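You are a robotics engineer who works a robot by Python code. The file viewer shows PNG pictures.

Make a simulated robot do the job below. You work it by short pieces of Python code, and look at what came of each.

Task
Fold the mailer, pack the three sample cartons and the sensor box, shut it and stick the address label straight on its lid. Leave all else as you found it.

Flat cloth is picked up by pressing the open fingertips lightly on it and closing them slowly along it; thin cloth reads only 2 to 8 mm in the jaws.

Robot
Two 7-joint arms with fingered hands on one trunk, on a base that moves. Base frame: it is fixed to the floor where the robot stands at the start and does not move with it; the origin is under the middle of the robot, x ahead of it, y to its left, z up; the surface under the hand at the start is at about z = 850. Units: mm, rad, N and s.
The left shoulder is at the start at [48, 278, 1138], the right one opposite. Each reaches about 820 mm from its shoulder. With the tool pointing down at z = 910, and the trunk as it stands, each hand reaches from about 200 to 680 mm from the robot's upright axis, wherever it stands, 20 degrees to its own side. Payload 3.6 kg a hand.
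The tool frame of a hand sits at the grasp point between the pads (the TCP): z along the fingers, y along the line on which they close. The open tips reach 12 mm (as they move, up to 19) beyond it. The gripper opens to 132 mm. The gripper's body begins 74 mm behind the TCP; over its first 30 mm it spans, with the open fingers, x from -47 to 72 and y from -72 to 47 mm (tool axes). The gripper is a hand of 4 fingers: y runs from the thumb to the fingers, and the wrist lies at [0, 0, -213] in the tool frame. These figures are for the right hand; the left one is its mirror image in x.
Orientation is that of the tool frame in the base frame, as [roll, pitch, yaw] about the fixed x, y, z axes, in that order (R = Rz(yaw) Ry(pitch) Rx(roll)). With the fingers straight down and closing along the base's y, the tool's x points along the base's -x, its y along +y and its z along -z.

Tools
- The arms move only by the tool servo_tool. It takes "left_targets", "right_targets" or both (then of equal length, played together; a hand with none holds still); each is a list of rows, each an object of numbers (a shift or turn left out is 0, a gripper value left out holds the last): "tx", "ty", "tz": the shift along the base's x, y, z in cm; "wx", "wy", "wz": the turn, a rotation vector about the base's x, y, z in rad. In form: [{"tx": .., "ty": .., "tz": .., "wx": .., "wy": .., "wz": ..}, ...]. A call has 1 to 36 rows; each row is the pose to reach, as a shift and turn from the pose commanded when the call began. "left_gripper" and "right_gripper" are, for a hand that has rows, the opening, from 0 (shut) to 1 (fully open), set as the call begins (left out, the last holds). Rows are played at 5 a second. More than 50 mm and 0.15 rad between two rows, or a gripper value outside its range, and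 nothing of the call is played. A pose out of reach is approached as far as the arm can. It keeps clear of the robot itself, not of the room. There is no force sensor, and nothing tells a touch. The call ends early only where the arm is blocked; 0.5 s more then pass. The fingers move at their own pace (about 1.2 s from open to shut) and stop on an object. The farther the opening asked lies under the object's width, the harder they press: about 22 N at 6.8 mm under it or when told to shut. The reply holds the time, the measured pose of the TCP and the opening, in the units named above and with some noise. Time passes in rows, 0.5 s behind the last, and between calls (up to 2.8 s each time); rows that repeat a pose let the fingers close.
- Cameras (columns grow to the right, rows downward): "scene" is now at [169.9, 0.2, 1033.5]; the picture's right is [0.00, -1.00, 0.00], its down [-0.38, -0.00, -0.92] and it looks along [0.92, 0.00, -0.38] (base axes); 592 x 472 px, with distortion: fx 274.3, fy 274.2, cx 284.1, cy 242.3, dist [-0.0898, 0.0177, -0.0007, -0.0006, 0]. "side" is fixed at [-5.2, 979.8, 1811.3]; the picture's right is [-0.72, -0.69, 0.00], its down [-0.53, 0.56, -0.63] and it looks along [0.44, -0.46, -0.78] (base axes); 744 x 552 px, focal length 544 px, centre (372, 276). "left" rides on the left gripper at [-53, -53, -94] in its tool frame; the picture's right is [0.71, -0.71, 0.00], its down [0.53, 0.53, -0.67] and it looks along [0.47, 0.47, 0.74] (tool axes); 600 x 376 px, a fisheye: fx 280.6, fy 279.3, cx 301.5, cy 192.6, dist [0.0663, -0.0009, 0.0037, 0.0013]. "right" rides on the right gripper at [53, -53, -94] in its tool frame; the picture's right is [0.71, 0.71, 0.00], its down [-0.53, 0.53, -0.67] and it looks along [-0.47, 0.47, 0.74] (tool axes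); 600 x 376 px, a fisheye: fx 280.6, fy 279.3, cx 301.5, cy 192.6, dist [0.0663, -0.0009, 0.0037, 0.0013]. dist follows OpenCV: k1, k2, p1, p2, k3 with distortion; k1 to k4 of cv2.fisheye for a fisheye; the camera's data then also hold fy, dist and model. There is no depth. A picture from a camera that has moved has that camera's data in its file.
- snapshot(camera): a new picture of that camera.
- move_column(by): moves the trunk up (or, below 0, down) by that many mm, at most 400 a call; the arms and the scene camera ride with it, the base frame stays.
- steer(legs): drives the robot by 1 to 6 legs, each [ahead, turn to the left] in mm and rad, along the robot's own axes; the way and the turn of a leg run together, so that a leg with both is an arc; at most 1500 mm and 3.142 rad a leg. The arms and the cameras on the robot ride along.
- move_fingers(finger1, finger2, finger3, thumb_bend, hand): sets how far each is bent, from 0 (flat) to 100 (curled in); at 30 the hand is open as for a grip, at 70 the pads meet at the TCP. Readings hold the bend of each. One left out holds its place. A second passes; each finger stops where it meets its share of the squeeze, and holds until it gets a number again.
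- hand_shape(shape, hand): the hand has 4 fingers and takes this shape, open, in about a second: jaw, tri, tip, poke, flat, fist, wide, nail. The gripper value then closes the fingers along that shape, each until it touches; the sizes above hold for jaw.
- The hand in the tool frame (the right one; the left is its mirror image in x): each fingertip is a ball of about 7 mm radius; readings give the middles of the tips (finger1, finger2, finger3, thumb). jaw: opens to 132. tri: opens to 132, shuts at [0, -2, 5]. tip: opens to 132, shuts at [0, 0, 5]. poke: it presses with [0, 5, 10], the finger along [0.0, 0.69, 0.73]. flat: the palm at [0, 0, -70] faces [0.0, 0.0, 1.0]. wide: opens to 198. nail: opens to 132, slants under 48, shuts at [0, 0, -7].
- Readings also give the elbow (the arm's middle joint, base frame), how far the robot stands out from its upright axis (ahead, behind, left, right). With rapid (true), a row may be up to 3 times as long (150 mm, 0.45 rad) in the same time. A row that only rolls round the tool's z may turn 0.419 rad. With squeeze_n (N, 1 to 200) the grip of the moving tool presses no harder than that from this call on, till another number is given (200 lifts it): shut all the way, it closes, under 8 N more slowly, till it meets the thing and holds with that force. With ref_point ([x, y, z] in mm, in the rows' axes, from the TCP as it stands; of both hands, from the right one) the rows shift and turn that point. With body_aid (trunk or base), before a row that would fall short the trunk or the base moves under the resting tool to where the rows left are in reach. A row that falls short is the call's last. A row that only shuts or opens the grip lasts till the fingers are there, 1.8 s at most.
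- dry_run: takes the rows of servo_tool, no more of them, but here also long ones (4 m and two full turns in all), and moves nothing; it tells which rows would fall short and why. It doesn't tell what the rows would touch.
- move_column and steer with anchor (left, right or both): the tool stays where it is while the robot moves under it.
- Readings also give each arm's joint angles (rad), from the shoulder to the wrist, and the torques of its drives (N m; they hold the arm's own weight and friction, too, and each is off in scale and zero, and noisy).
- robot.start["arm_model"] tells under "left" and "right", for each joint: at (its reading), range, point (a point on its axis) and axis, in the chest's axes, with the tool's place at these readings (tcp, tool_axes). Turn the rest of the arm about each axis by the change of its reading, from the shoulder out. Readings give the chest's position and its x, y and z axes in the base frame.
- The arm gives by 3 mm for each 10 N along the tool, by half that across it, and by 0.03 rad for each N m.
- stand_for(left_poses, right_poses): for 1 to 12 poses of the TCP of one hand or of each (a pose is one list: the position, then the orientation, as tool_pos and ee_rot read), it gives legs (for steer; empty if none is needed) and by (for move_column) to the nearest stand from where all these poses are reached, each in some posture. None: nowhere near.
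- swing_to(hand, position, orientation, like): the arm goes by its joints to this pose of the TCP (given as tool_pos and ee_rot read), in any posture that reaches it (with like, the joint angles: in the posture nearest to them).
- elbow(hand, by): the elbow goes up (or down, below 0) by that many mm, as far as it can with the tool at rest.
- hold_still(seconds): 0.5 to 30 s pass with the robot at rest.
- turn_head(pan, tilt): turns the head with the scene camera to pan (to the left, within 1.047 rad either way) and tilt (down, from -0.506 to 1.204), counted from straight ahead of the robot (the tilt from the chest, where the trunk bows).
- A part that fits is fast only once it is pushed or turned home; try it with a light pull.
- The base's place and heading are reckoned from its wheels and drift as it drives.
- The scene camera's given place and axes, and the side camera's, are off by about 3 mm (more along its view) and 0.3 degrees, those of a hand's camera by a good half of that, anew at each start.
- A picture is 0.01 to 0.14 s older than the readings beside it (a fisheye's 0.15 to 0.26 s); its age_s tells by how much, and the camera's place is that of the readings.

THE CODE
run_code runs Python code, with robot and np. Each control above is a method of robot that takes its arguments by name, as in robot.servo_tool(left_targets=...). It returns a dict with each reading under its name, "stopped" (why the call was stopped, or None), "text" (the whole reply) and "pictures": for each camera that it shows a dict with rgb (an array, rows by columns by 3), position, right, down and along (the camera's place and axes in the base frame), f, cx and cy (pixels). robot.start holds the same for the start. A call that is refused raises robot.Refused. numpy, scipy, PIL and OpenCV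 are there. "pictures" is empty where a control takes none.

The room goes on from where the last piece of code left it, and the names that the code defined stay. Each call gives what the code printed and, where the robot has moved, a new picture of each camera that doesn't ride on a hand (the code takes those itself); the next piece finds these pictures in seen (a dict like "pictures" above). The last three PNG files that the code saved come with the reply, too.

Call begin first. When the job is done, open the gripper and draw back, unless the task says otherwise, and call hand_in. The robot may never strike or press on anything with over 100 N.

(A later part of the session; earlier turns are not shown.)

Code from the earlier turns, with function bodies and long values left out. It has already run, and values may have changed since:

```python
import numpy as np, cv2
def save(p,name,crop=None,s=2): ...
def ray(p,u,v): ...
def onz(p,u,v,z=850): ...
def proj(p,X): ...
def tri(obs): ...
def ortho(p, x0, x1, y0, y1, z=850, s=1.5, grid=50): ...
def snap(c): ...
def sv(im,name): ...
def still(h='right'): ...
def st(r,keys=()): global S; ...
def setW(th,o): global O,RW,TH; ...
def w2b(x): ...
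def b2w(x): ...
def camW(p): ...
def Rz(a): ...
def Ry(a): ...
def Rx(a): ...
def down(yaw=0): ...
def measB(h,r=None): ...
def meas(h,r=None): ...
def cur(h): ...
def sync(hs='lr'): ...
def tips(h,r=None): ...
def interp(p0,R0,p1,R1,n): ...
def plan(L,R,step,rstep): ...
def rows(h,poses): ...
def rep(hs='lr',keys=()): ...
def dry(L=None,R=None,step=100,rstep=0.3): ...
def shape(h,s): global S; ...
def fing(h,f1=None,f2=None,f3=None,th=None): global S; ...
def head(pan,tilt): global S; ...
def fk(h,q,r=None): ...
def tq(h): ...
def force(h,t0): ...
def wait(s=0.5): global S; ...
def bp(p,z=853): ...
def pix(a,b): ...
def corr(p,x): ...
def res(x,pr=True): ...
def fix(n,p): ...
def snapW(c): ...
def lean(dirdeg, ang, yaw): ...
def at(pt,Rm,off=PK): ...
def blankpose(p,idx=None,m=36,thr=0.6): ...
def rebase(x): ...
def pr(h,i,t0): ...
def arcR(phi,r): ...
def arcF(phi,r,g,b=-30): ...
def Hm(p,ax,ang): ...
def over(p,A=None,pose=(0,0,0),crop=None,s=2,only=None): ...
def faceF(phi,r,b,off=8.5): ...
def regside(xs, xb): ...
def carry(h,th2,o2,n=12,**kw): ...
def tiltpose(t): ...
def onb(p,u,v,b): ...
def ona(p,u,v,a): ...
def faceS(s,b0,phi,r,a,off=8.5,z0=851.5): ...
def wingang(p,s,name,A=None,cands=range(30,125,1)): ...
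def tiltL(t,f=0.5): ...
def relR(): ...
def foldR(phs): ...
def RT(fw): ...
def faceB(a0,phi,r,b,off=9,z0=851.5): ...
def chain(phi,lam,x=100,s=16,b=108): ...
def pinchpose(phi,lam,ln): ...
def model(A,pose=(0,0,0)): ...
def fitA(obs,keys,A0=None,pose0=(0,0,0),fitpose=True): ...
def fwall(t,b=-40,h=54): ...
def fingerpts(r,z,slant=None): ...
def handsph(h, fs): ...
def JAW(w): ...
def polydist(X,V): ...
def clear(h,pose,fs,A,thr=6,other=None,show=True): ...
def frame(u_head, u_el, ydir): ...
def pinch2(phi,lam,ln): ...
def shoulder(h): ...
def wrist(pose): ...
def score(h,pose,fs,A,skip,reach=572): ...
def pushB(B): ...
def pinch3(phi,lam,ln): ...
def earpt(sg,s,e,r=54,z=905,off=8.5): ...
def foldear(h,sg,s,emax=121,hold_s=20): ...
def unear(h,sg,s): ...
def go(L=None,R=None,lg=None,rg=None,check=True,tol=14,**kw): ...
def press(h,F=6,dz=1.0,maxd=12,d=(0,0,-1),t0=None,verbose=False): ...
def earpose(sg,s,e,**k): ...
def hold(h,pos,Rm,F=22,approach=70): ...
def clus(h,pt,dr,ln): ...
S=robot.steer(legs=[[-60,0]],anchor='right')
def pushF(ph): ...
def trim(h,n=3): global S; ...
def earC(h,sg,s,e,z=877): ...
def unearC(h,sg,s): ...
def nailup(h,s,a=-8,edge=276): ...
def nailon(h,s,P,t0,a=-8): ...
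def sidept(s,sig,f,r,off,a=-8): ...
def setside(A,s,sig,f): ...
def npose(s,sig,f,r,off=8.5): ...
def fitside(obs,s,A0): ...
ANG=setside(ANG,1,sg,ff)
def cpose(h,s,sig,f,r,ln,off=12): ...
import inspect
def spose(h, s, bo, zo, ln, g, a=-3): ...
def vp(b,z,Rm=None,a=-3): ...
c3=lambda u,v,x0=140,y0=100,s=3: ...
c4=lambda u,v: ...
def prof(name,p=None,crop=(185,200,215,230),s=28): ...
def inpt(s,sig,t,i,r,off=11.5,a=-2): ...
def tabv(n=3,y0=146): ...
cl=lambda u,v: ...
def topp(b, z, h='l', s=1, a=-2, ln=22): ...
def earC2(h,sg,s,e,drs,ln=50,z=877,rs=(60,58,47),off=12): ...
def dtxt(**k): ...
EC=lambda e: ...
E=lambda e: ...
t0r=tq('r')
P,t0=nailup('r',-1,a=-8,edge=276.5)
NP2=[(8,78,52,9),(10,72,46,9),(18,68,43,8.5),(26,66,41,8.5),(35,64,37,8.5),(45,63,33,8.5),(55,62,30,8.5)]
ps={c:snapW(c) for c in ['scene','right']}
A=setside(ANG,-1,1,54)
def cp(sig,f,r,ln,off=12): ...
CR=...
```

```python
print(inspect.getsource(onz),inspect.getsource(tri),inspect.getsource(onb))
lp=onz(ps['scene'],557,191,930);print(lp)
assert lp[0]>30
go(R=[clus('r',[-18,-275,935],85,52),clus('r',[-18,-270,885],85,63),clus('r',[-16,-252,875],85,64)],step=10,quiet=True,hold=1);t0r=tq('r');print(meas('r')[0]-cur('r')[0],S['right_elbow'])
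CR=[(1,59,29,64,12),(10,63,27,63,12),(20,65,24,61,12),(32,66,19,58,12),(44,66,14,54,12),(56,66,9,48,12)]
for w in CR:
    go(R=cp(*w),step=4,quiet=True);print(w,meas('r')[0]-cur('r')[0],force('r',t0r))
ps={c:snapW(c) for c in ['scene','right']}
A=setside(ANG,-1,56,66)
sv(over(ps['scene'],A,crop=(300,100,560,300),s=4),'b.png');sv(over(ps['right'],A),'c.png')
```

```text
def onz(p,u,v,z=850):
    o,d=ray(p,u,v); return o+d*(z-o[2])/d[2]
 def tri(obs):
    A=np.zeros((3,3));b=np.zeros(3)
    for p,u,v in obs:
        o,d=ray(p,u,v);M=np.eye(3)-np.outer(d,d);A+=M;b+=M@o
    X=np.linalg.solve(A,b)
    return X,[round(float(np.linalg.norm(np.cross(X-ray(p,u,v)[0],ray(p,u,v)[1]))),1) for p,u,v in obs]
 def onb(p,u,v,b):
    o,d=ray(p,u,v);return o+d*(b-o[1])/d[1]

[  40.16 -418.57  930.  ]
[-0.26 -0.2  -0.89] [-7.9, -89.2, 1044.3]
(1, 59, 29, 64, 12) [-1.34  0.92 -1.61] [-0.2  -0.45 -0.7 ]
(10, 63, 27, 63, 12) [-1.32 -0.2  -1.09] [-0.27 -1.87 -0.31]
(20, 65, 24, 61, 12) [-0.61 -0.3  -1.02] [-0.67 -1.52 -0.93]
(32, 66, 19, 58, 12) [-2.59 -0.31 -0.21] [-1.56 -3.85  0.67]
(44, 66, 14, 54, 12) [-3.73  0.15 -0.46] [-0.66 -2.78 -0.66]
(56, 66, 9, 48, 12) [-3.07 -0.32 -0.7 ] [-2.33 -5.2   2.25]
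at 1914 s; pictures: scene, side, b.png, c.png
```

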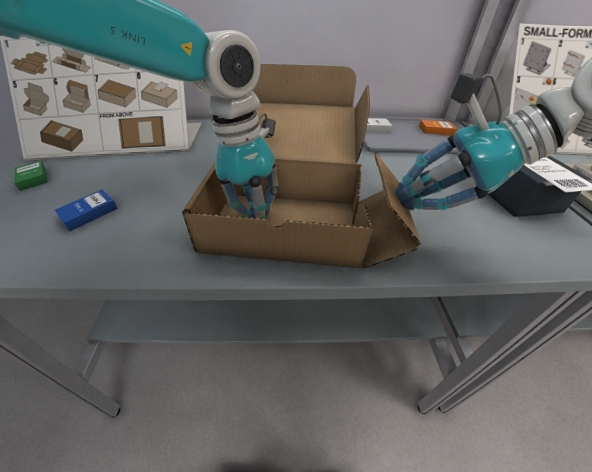

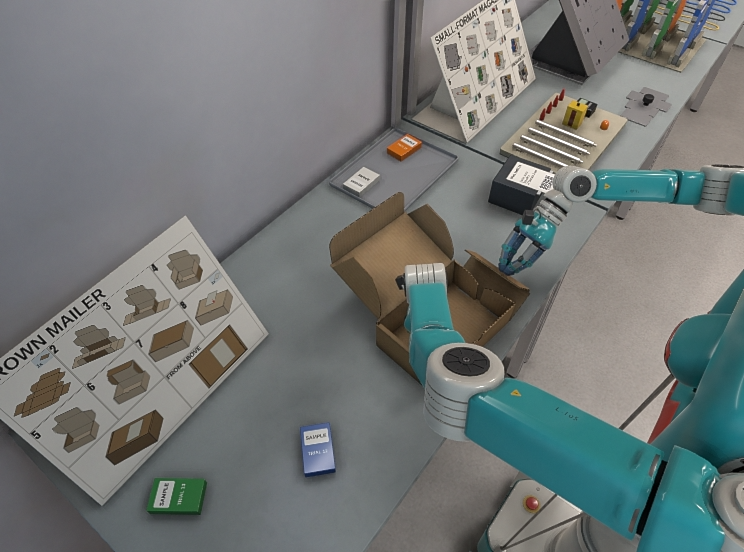

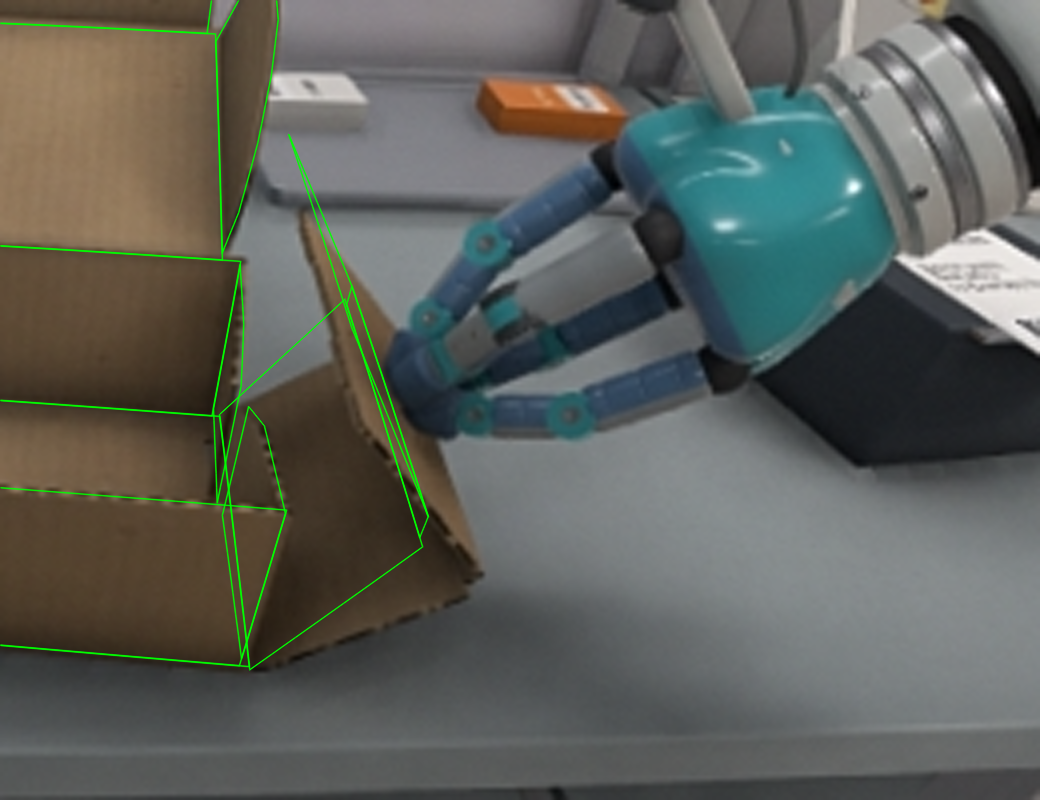

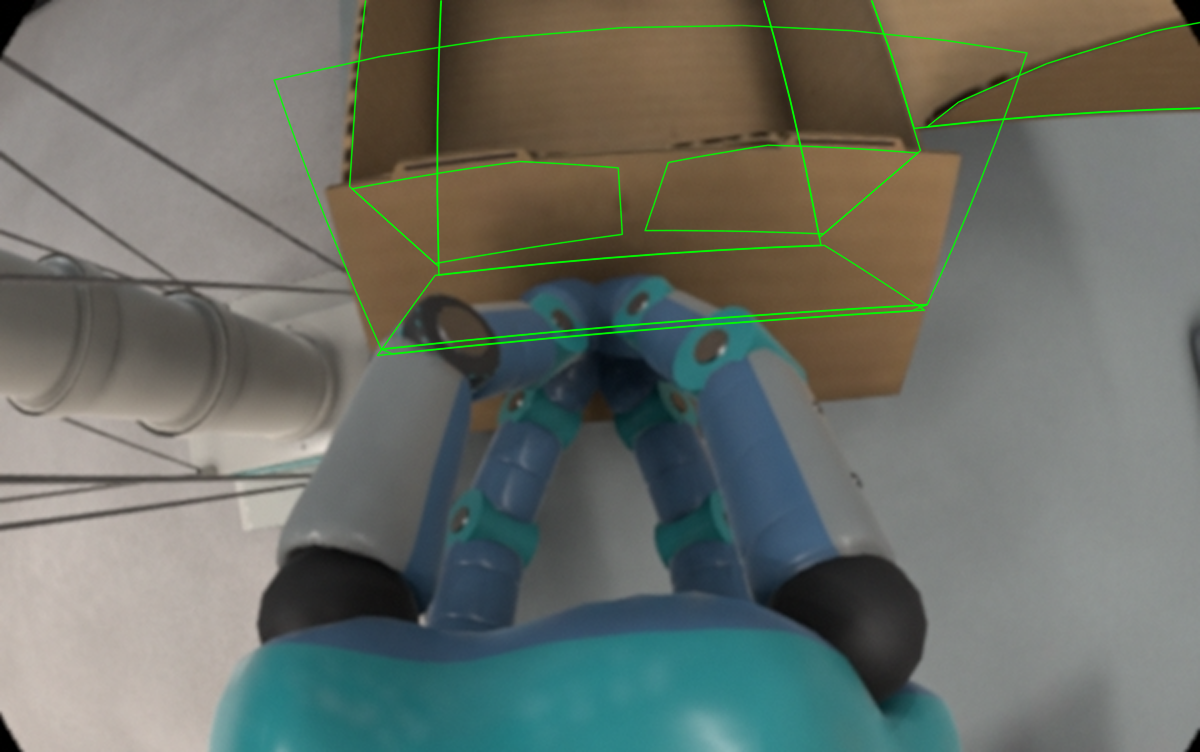

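```python
wait(8)
go(R=[clus('r',[-16,-195,925],85,52),clus('r',[-16,-235,905],85,56)],step=6,quiet=True,hold=2)
ps={c:snapW(c) for c in ['scene','right']}
A=setside(ANG,-1,24,74)
sv(over(ps['scene'],A,crop=(300,100,560,300),s=4),'b.png');sv(over(ps['right'],A),'c.png')
```

```text
at 1925 s; pictures: scene, side, b.png, c.png
```

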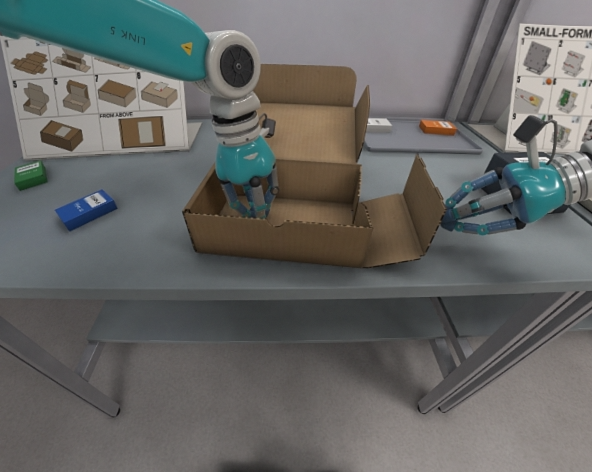

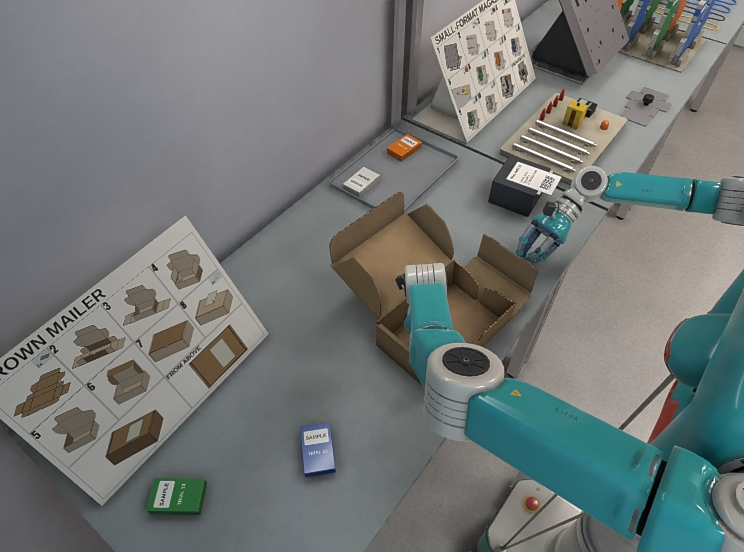

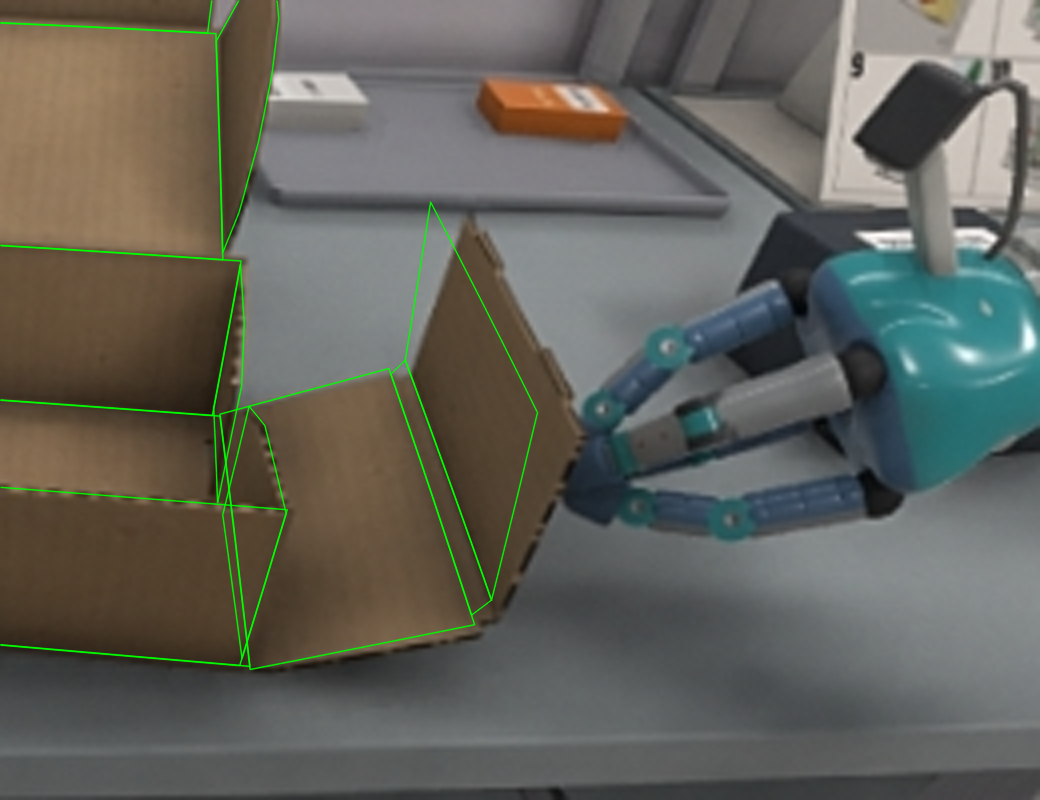

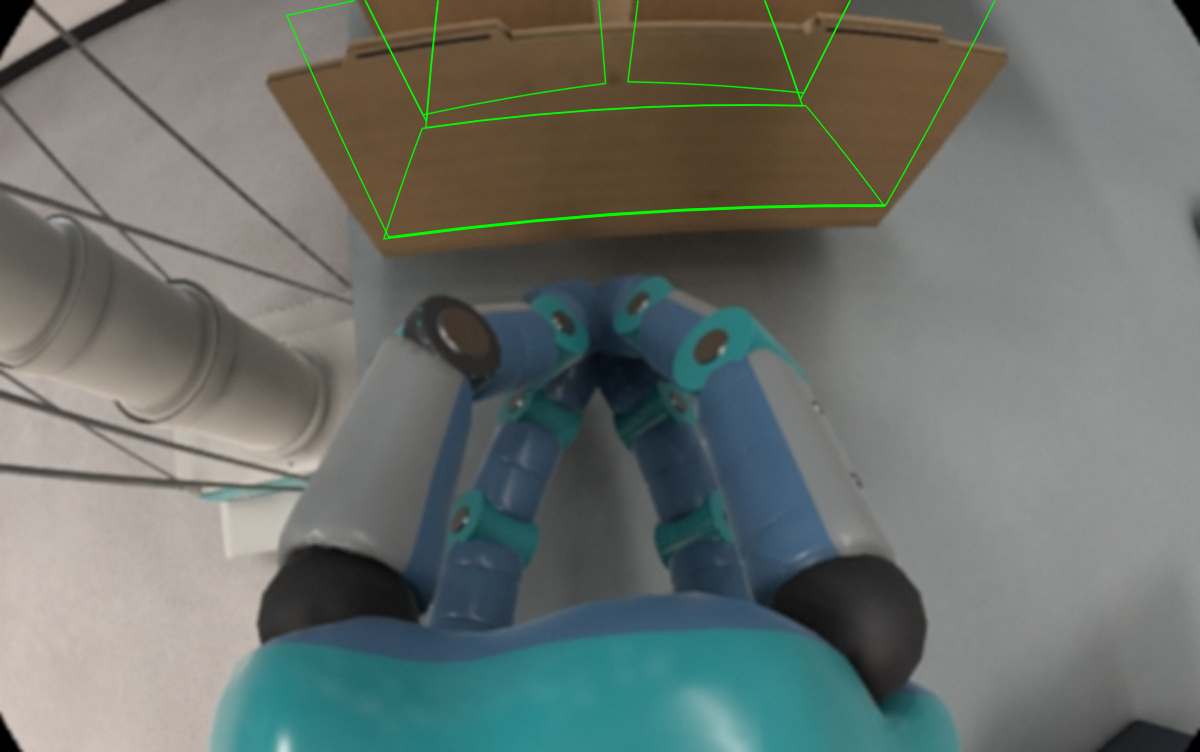

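```python
def cp(sig,f,r,ln,off=12): return clus('r',sidept(-1,sig,f,r,off,a=-10),90,ln)
CR=[(21,66,2,60,26),(21,66,2,60,12),(31,66,2,58,12),(42,66,2,54,12),(55,66,3,48,12)]
for w in CR:
    go(R=cp(*w),step=4,quiet=True)
ps={c:snapW(c) for c in ['scene','right']}
A=setside(ANG,-1,55,67)
sv(over(ps['scene'],A,crop=(300,100,560,300),s=4),'b.png');sv(over(ps['right'],A),'c.png')
```

```text
at 1933 s; pictures: scene, side, b.png, c.png
```

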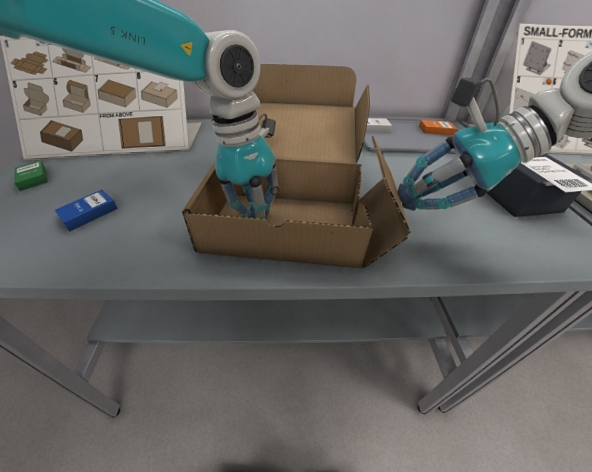

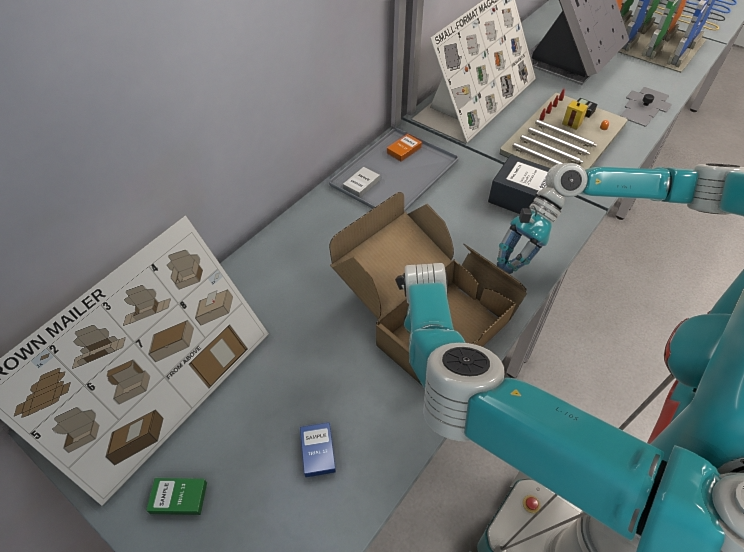

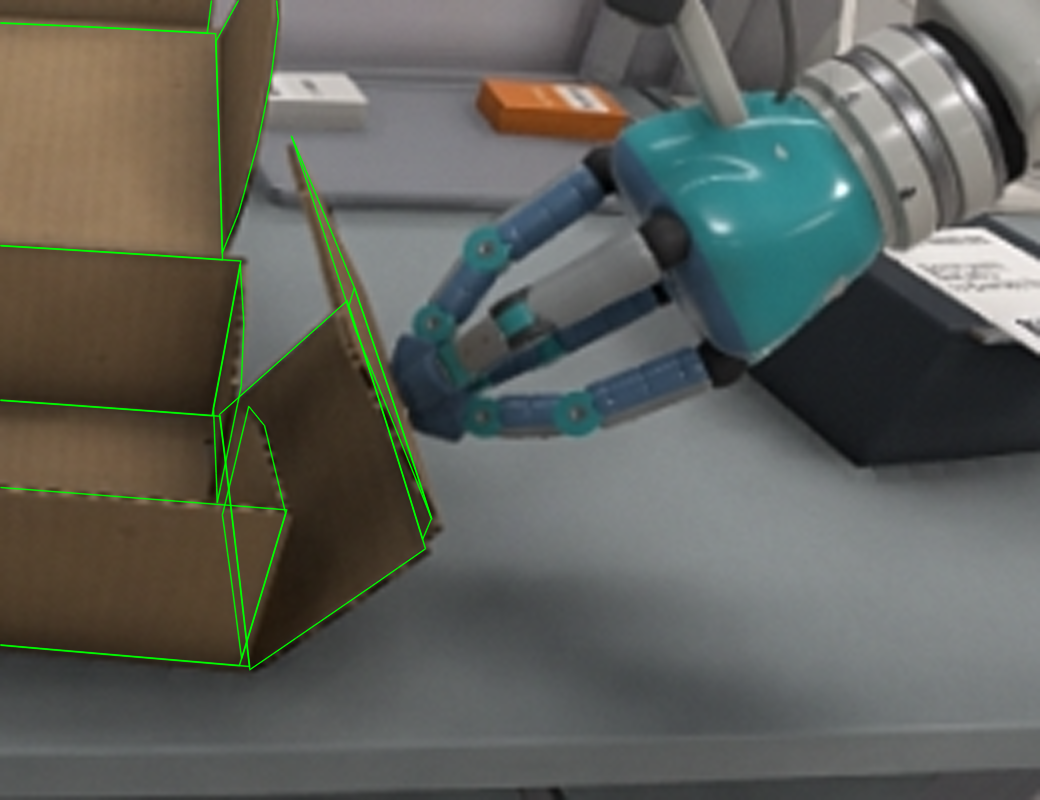

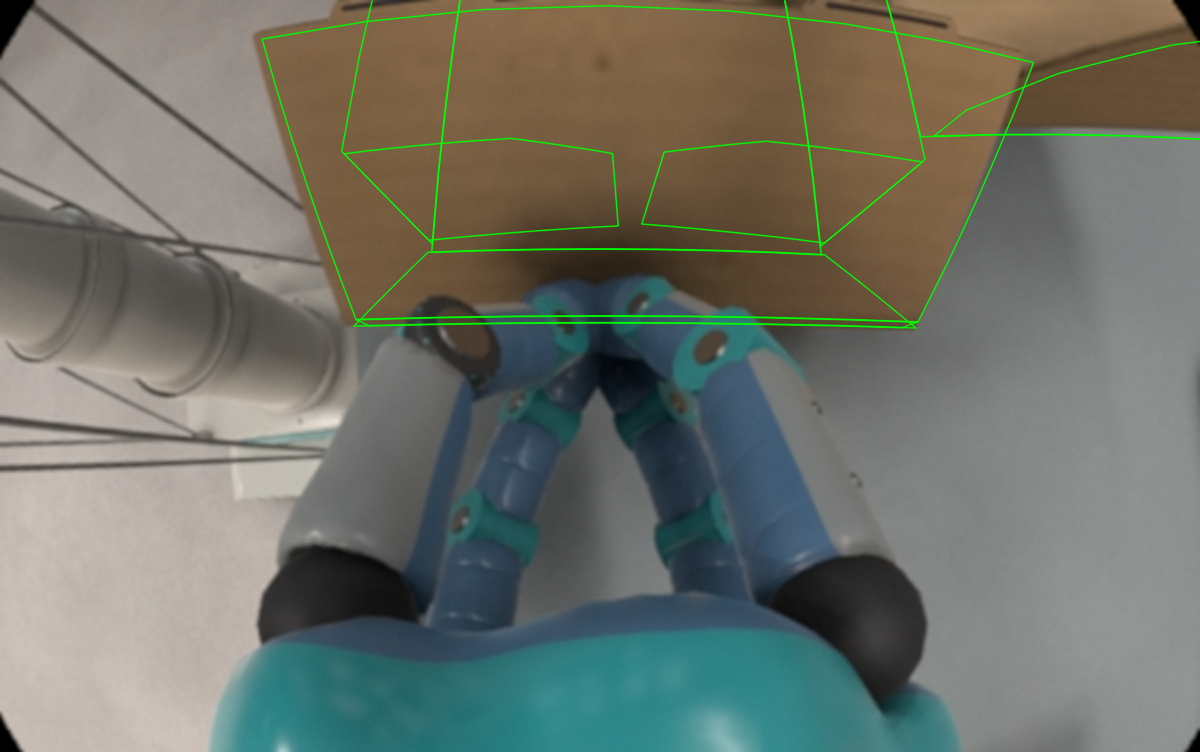

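```python
CR=[(68,67,6,42,12),(80,67,10,34,12),(90,69,14,26,12),(90,73,24,22,12),(90,82,34,18,12),(90,92,40,16,12),(90,105,42,14,12),(90,118,42,12,12),(90,130,43,10,12)]
bad=False
for w in CR:
    o=clear('r',cp(*w),JAW(0),setside(ANG,-1,w[0],w[1]),thr=8,other=('l',cur('l'),JAW(0)),show=False)
    hh={k:v for k,v in o.items() if 'hand' in k or 'cam' in k or 'palm' in k};print(w,hh)
    if any(v<-2 for v in hh.values()): bad=True
if not bad:
    t0r=tq('r')
    for w in CR:
        go(R=cp(*w),step=4,quiet=True);print(w,meas('r')[0]-cur('r')[0],force('r',t0r))
    ps={c:snapW(c) for c in ['scene','right']}
    A=setside(ANG,-1,87,132)
    sv(over(ps['scene'],A,crop=(240,100,500,300),s=4),'b.png');sv(over(ps['right'],A),'c.png')
```

```text
(68, 67, 6, 42, 12) {}
(80, 67, 10, 34, 12) {}
(90, 69, 14, 26, 12) {}
(90, 73, 24, 22, 12) {}
(90, 82, 34, 18, 12) {}
(90, 92, 40, 16, 12) {}
(90, 105, 42, 14, 12) {}
(90, 118, 42, 12, 12) {'cam/hand': 6.9}
(90, 130, 43, 10, 12) {}
(68, 67, 6, 42, 12) [-2.04 -1.31 -0.67] [-1.74 -1.22  1.41]
(80, 67, 10, 34, 12) [-1.49 -1.69 -0.6 ] [-0.93 -2.61  1.48]
(90, 69, 14, 26, 12) [-1.31 -1.89 -1.6 ] [-1.34 -4.28  1.51]
(90, 73, 24, 22, 12) [-1.66 -0.8  -0.16] [-2.48 -3.12  0.76]
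(90, 82, 34, 18, 12) [-1.79  0.85  0.17] [-1.96 -2.66 -0.41]
(90, 92, 40, 16, 12) [-1.12 -0.16 -0.61] [-1.84 -2.66  0.02]
(90, 105, 42, 14, 12) [-3.64  0.27 -1.04] [-1.16 -2.24 -1.53]
(90, 118, 42, 12, 12) [-1.22 -0.06  0.47] [-0.8  -1.38  0.23]
(90, 130, 43, 10, 12) [-2.3   0.64  1.45] [-1.04 -1.99  1.59]
at 1943 s; pictures: scene, side, b.png, c.png
```

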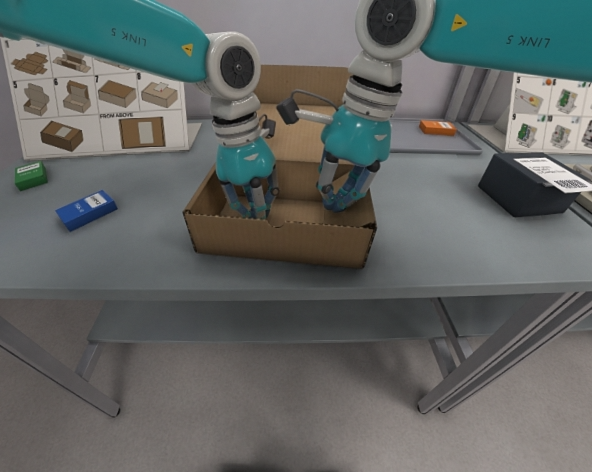

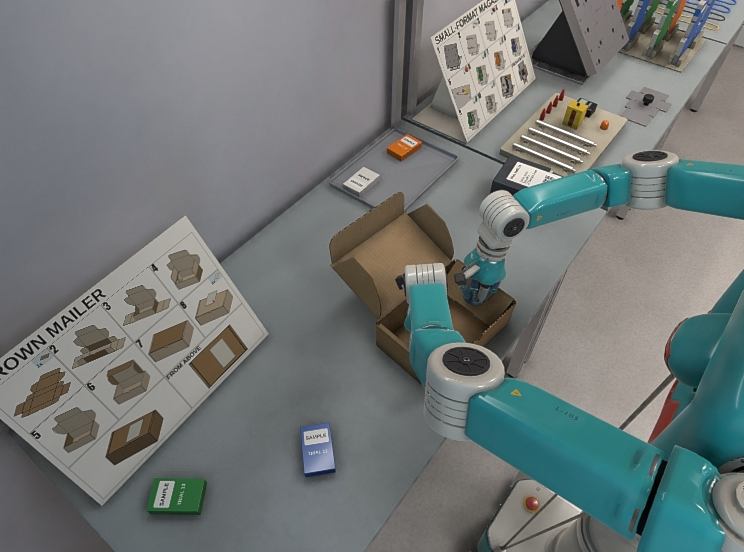

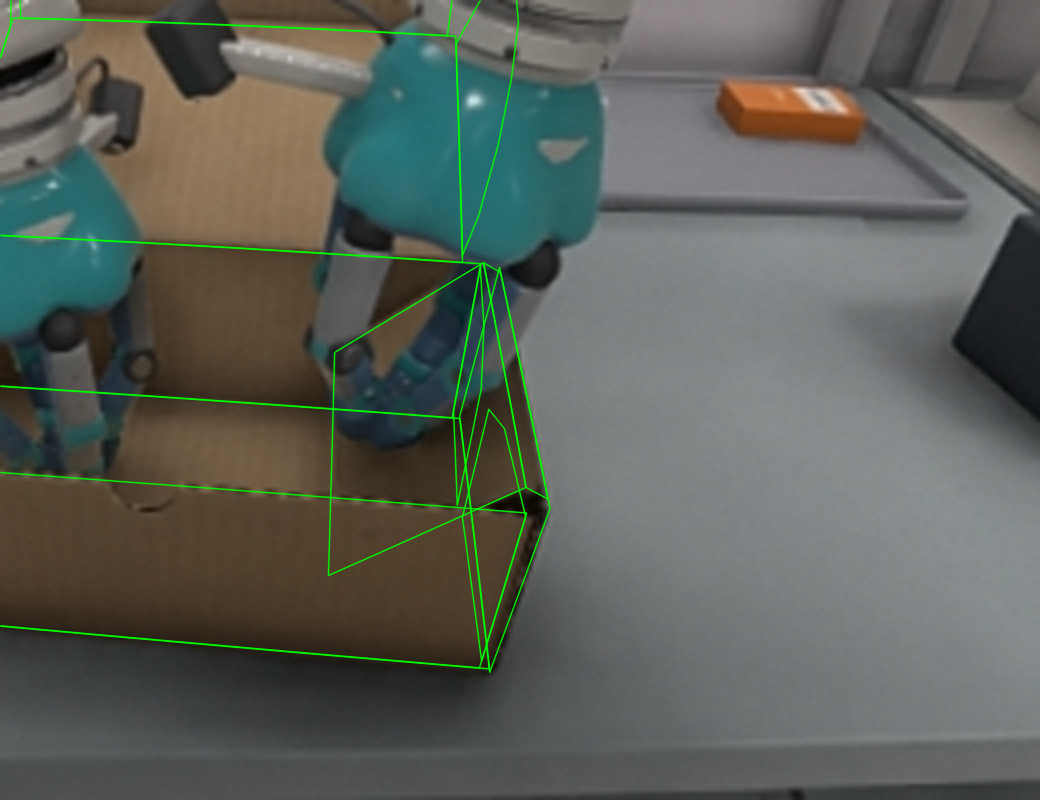

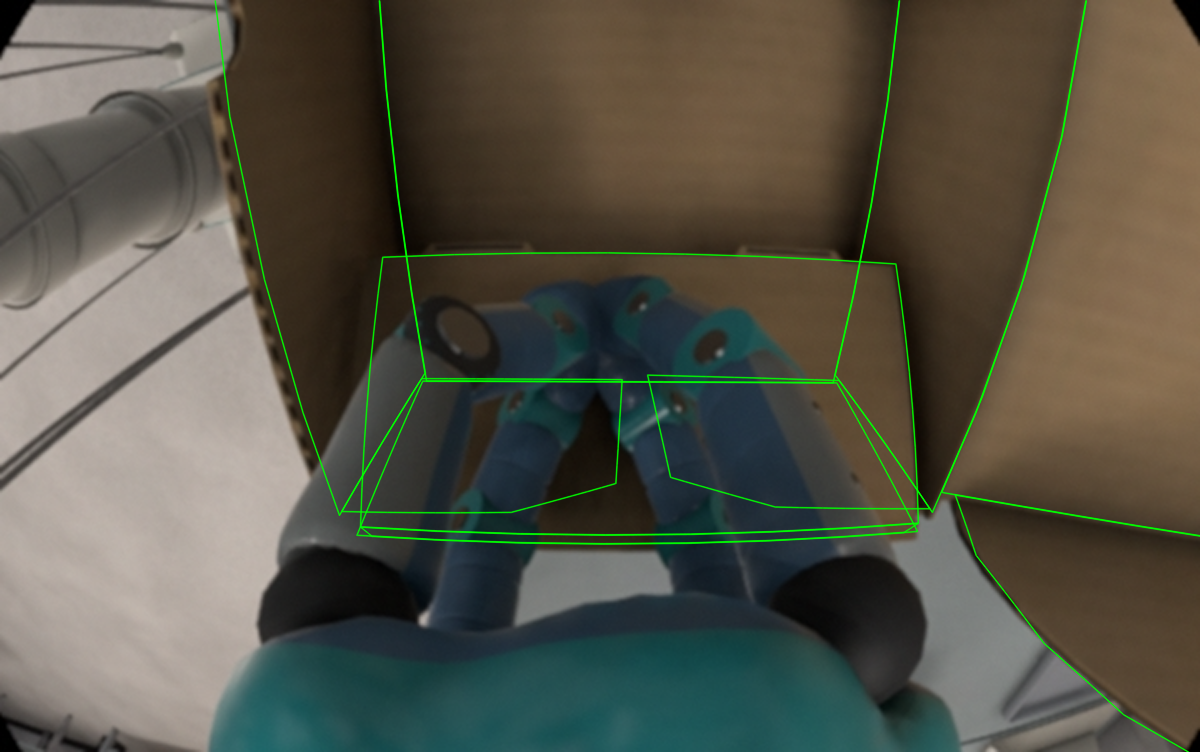

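```python
wait(20)
p0,R0=cur('r')
go(R=[(p0+[0,0,25],R0),(p0+[0,-25,60],R0),topp(142,968,'r',-1)],step=6,quiet=True,hold=2)
ps={c:snapW(c) for c in ['scene','right']}
A=dict(ANG);A.update(sR=68,tR=45,iR=62)
sv(over(ps['scene'],A,crop=(300,120,460,290),s=6),'b.png');sv(over(ps['right'],A,crop=(130,0,470,220),s=4),'c.png');prof('a.png',crop=(360,205,410,250),s=20)
```

```text
at 1968 s; pictures: scene, side, b.png, c.png, a.png
```

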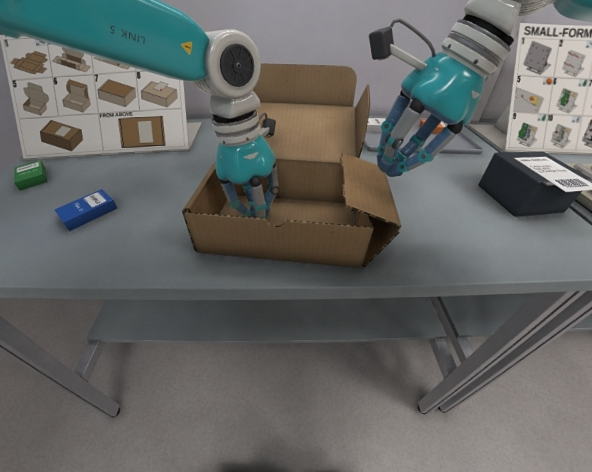

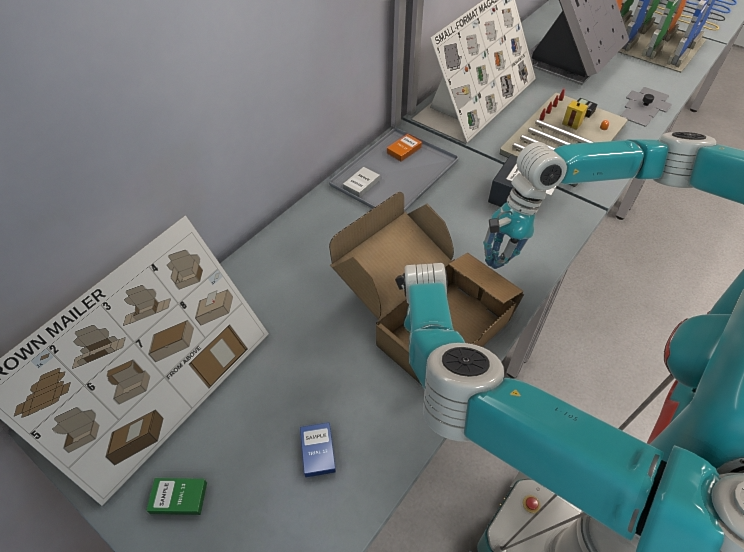

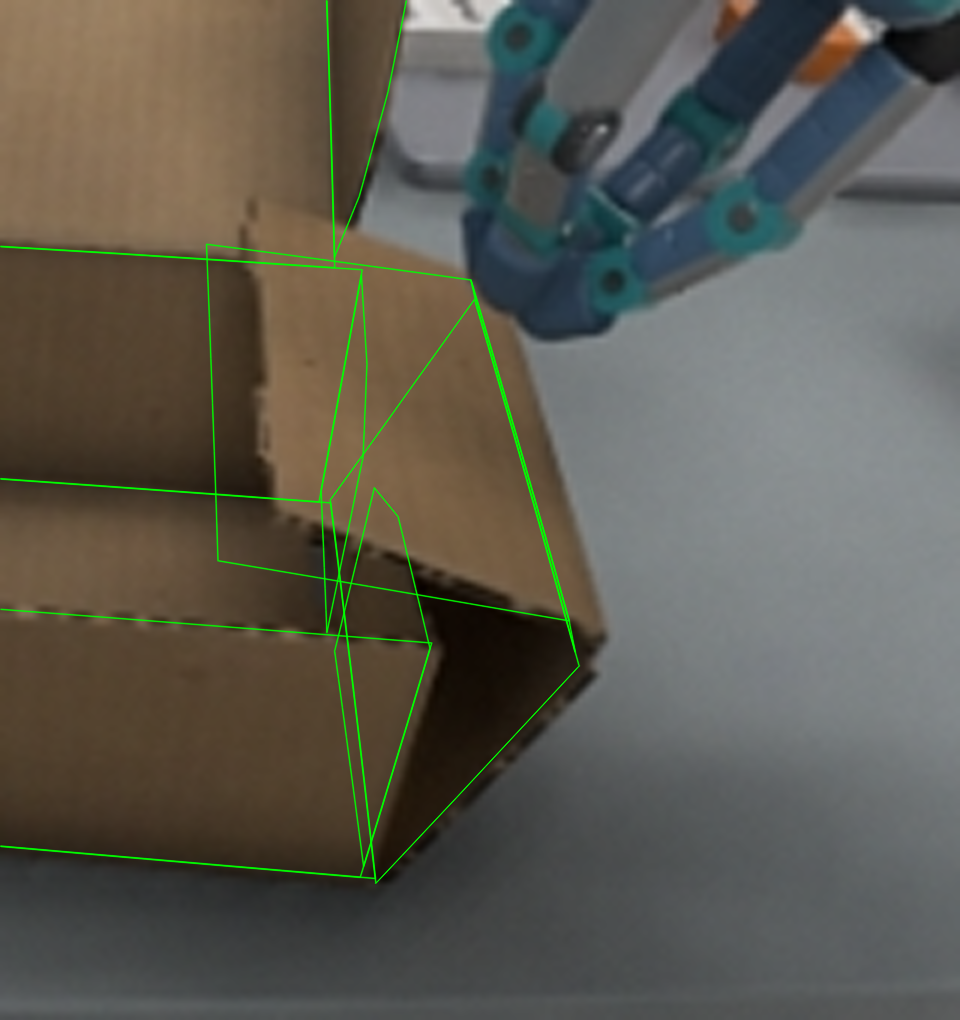

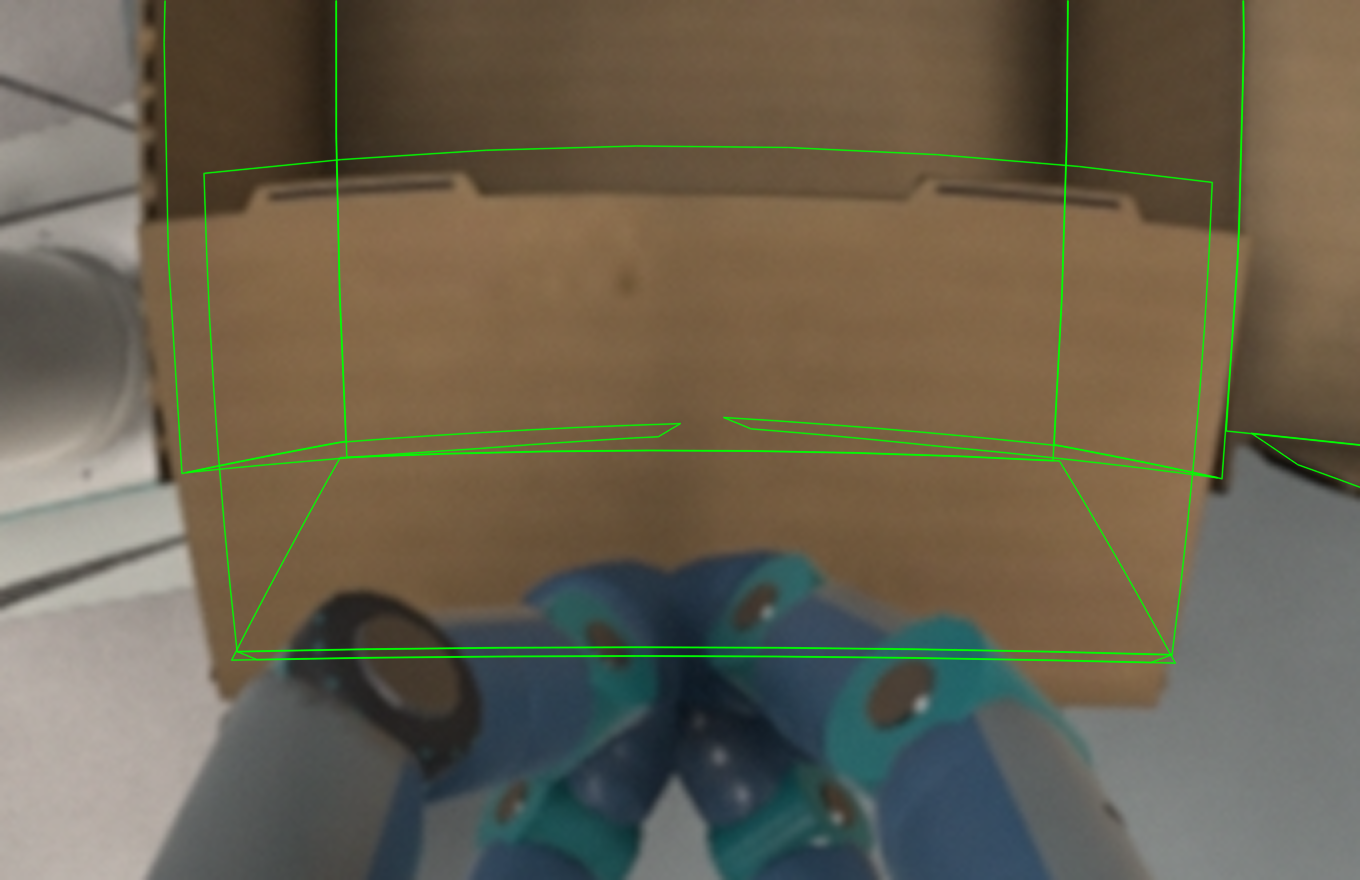

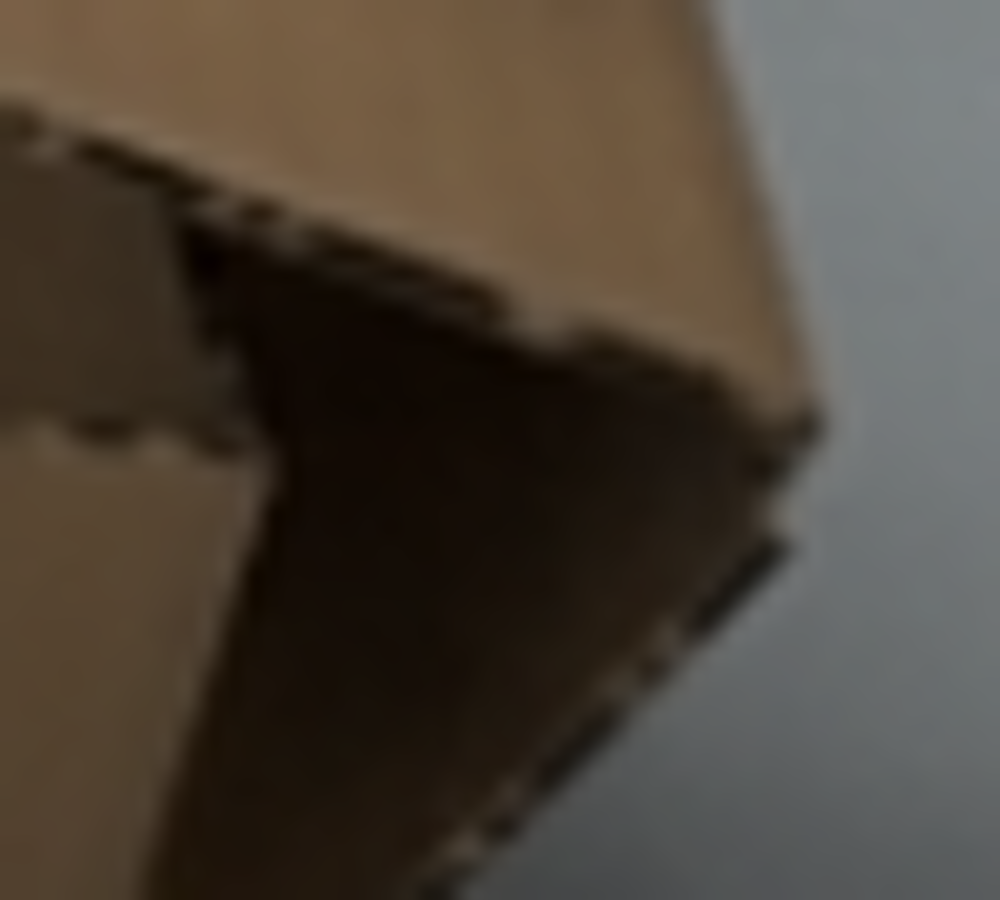

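```python
cs=lambda u,v:c3(u,v,300,120,6)
p=ps['scene'];q=ps['right']
obs=[(q,'iR',0,cl(222,695)),(q,'iR',3,cl(1160,705)),(q,'iR',1,cl(145,228)),(q,'iR',2,cl(1248,240)),(q,'F',2,cl(166,483)),(q,'B',2,cl(1216,490)),
 (p,'iR',0,cs(600,634)),(p,'sR',1,cs(592,676)),(p,'iR',1,cs(279,516)),(p,'F',2,cs(439,651)),(p,'sR',0,cs(378,882)),(p,'F',1,(187.5,211.5)),(p,'F',0,(197.5,251))]
x=fitA(obs,['F','B','sR','tR','iR'],A)
A.update(zip(['F','B','sR','tR','iR'],x[3:]))
sv(over(p,A,pose=x[:3],crop=(160,120,460,290),s=4),'b.png');sv(over(q,A,pose=x[:3],crop=(130,0,470,220),s=4),'c.png')
print(model(A,x[:3])['iR'],model(A,x[:3])['sR'])
```

```text
fit [-1.28 -1.73 -0.41 86.26 86.19 67.42 13.33 82.22] res [ 1.2 -0.8 -1.8 -1.1  0.3  0.2 -0.6  0.7  0.5 -0.4 -0.   0.6  0.6 -0.8 -0.4 -0.2 -0.5 -1.4 -0.1 -0.   0.5  1.3 -1.8  1.5  1.6  0.7]
[[ -75.87 -151.17  928.68]
 [ -72.87  -82.34  949.75]
 [  69.13  -83.37  949.75]
 [  71.13 -152.23  928.68]] [[ -80.15 -121.17  851.5 ]
 [ -80.36 -149.77  920.29]
 [  75.64 -150.9   920.29]
 [  75.85 -122.3   851.5 ]]
at 1968 s; pictures: b.png, c.png
```

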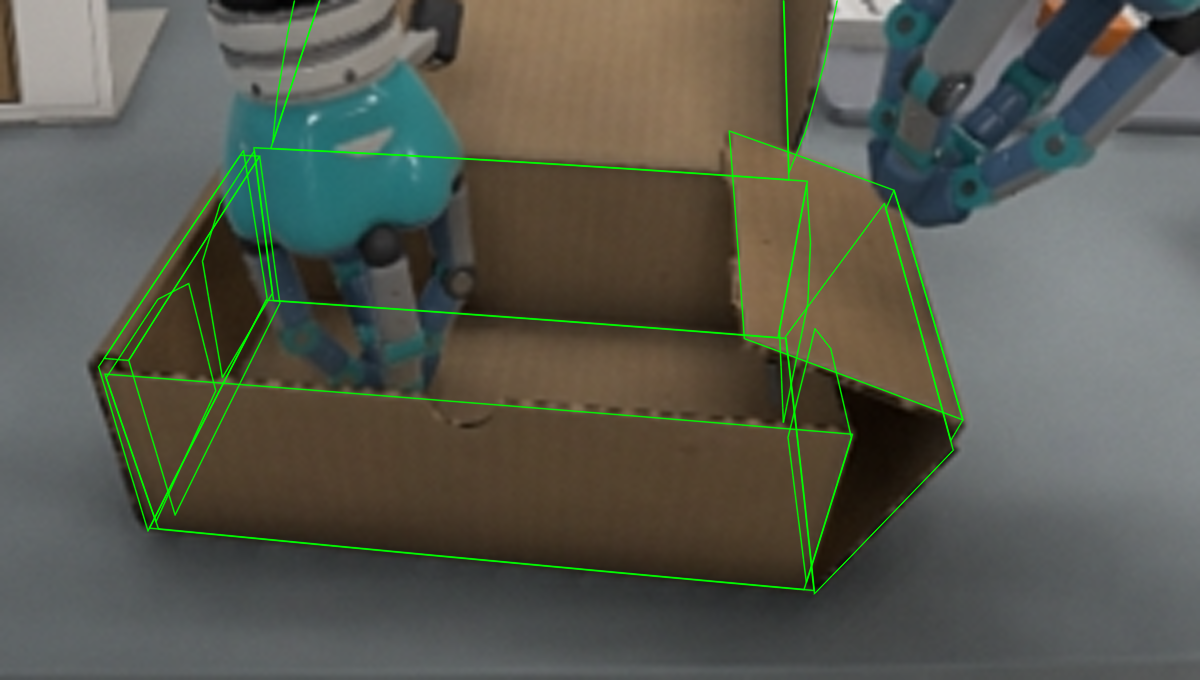

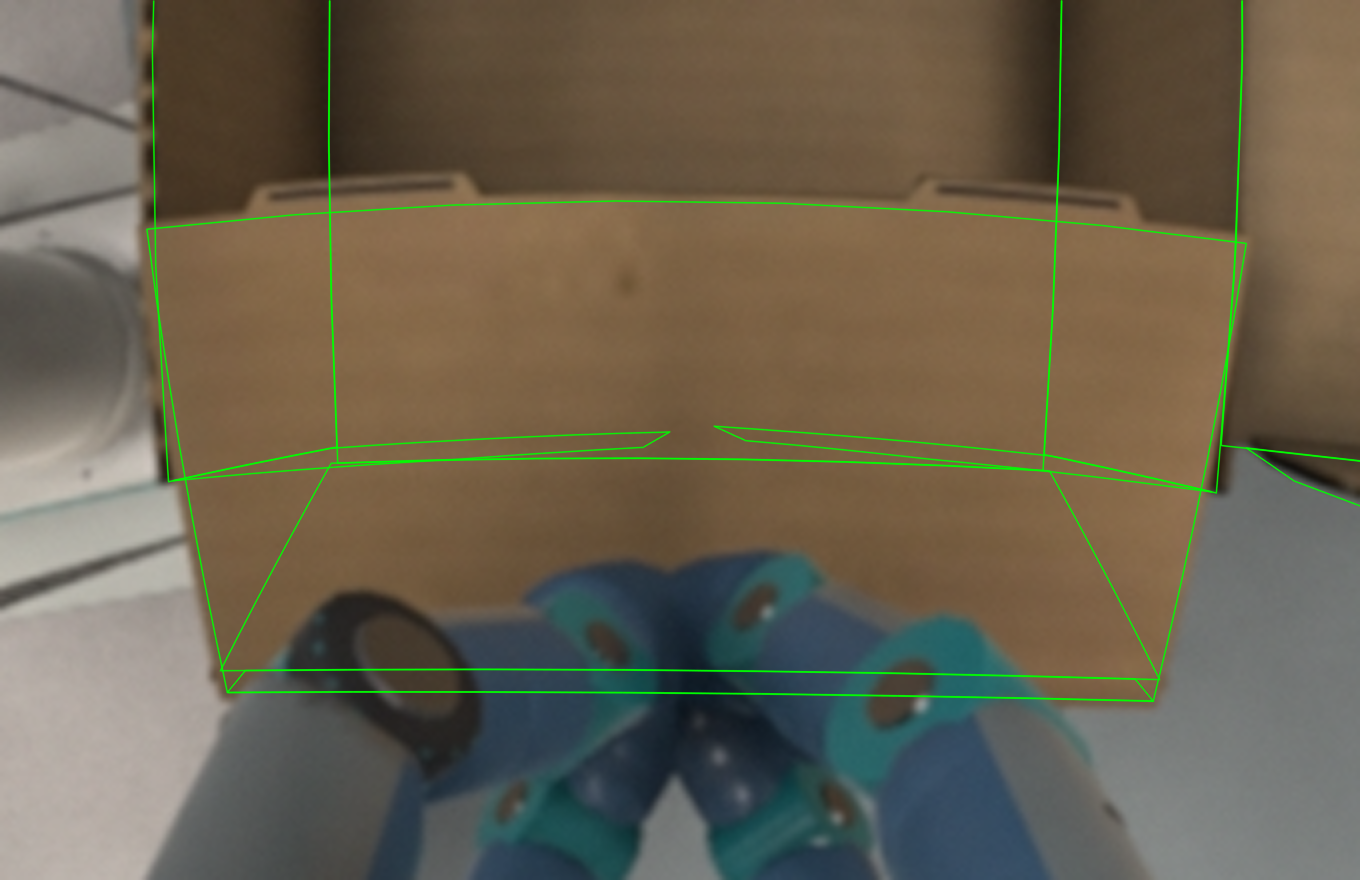

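```python
rebase(x[:3])
ANG.update(F=86.3,B=86.3,sR=67.4,tR=13.3,iR=82.2)
p=snapW('scene'); save(p,'a.png')
prof('b.png',crop=(360,205,410,250),s=18)
ps=snapW('side'); save(ps,'c.png')
print(cur('r')[0],cur('l')[0])
```

```text
[   0.28 -137.55  974.49] [  5.96  44.47 855.95]
at 1968 s; pictures: a.png, b.png, c.png
```

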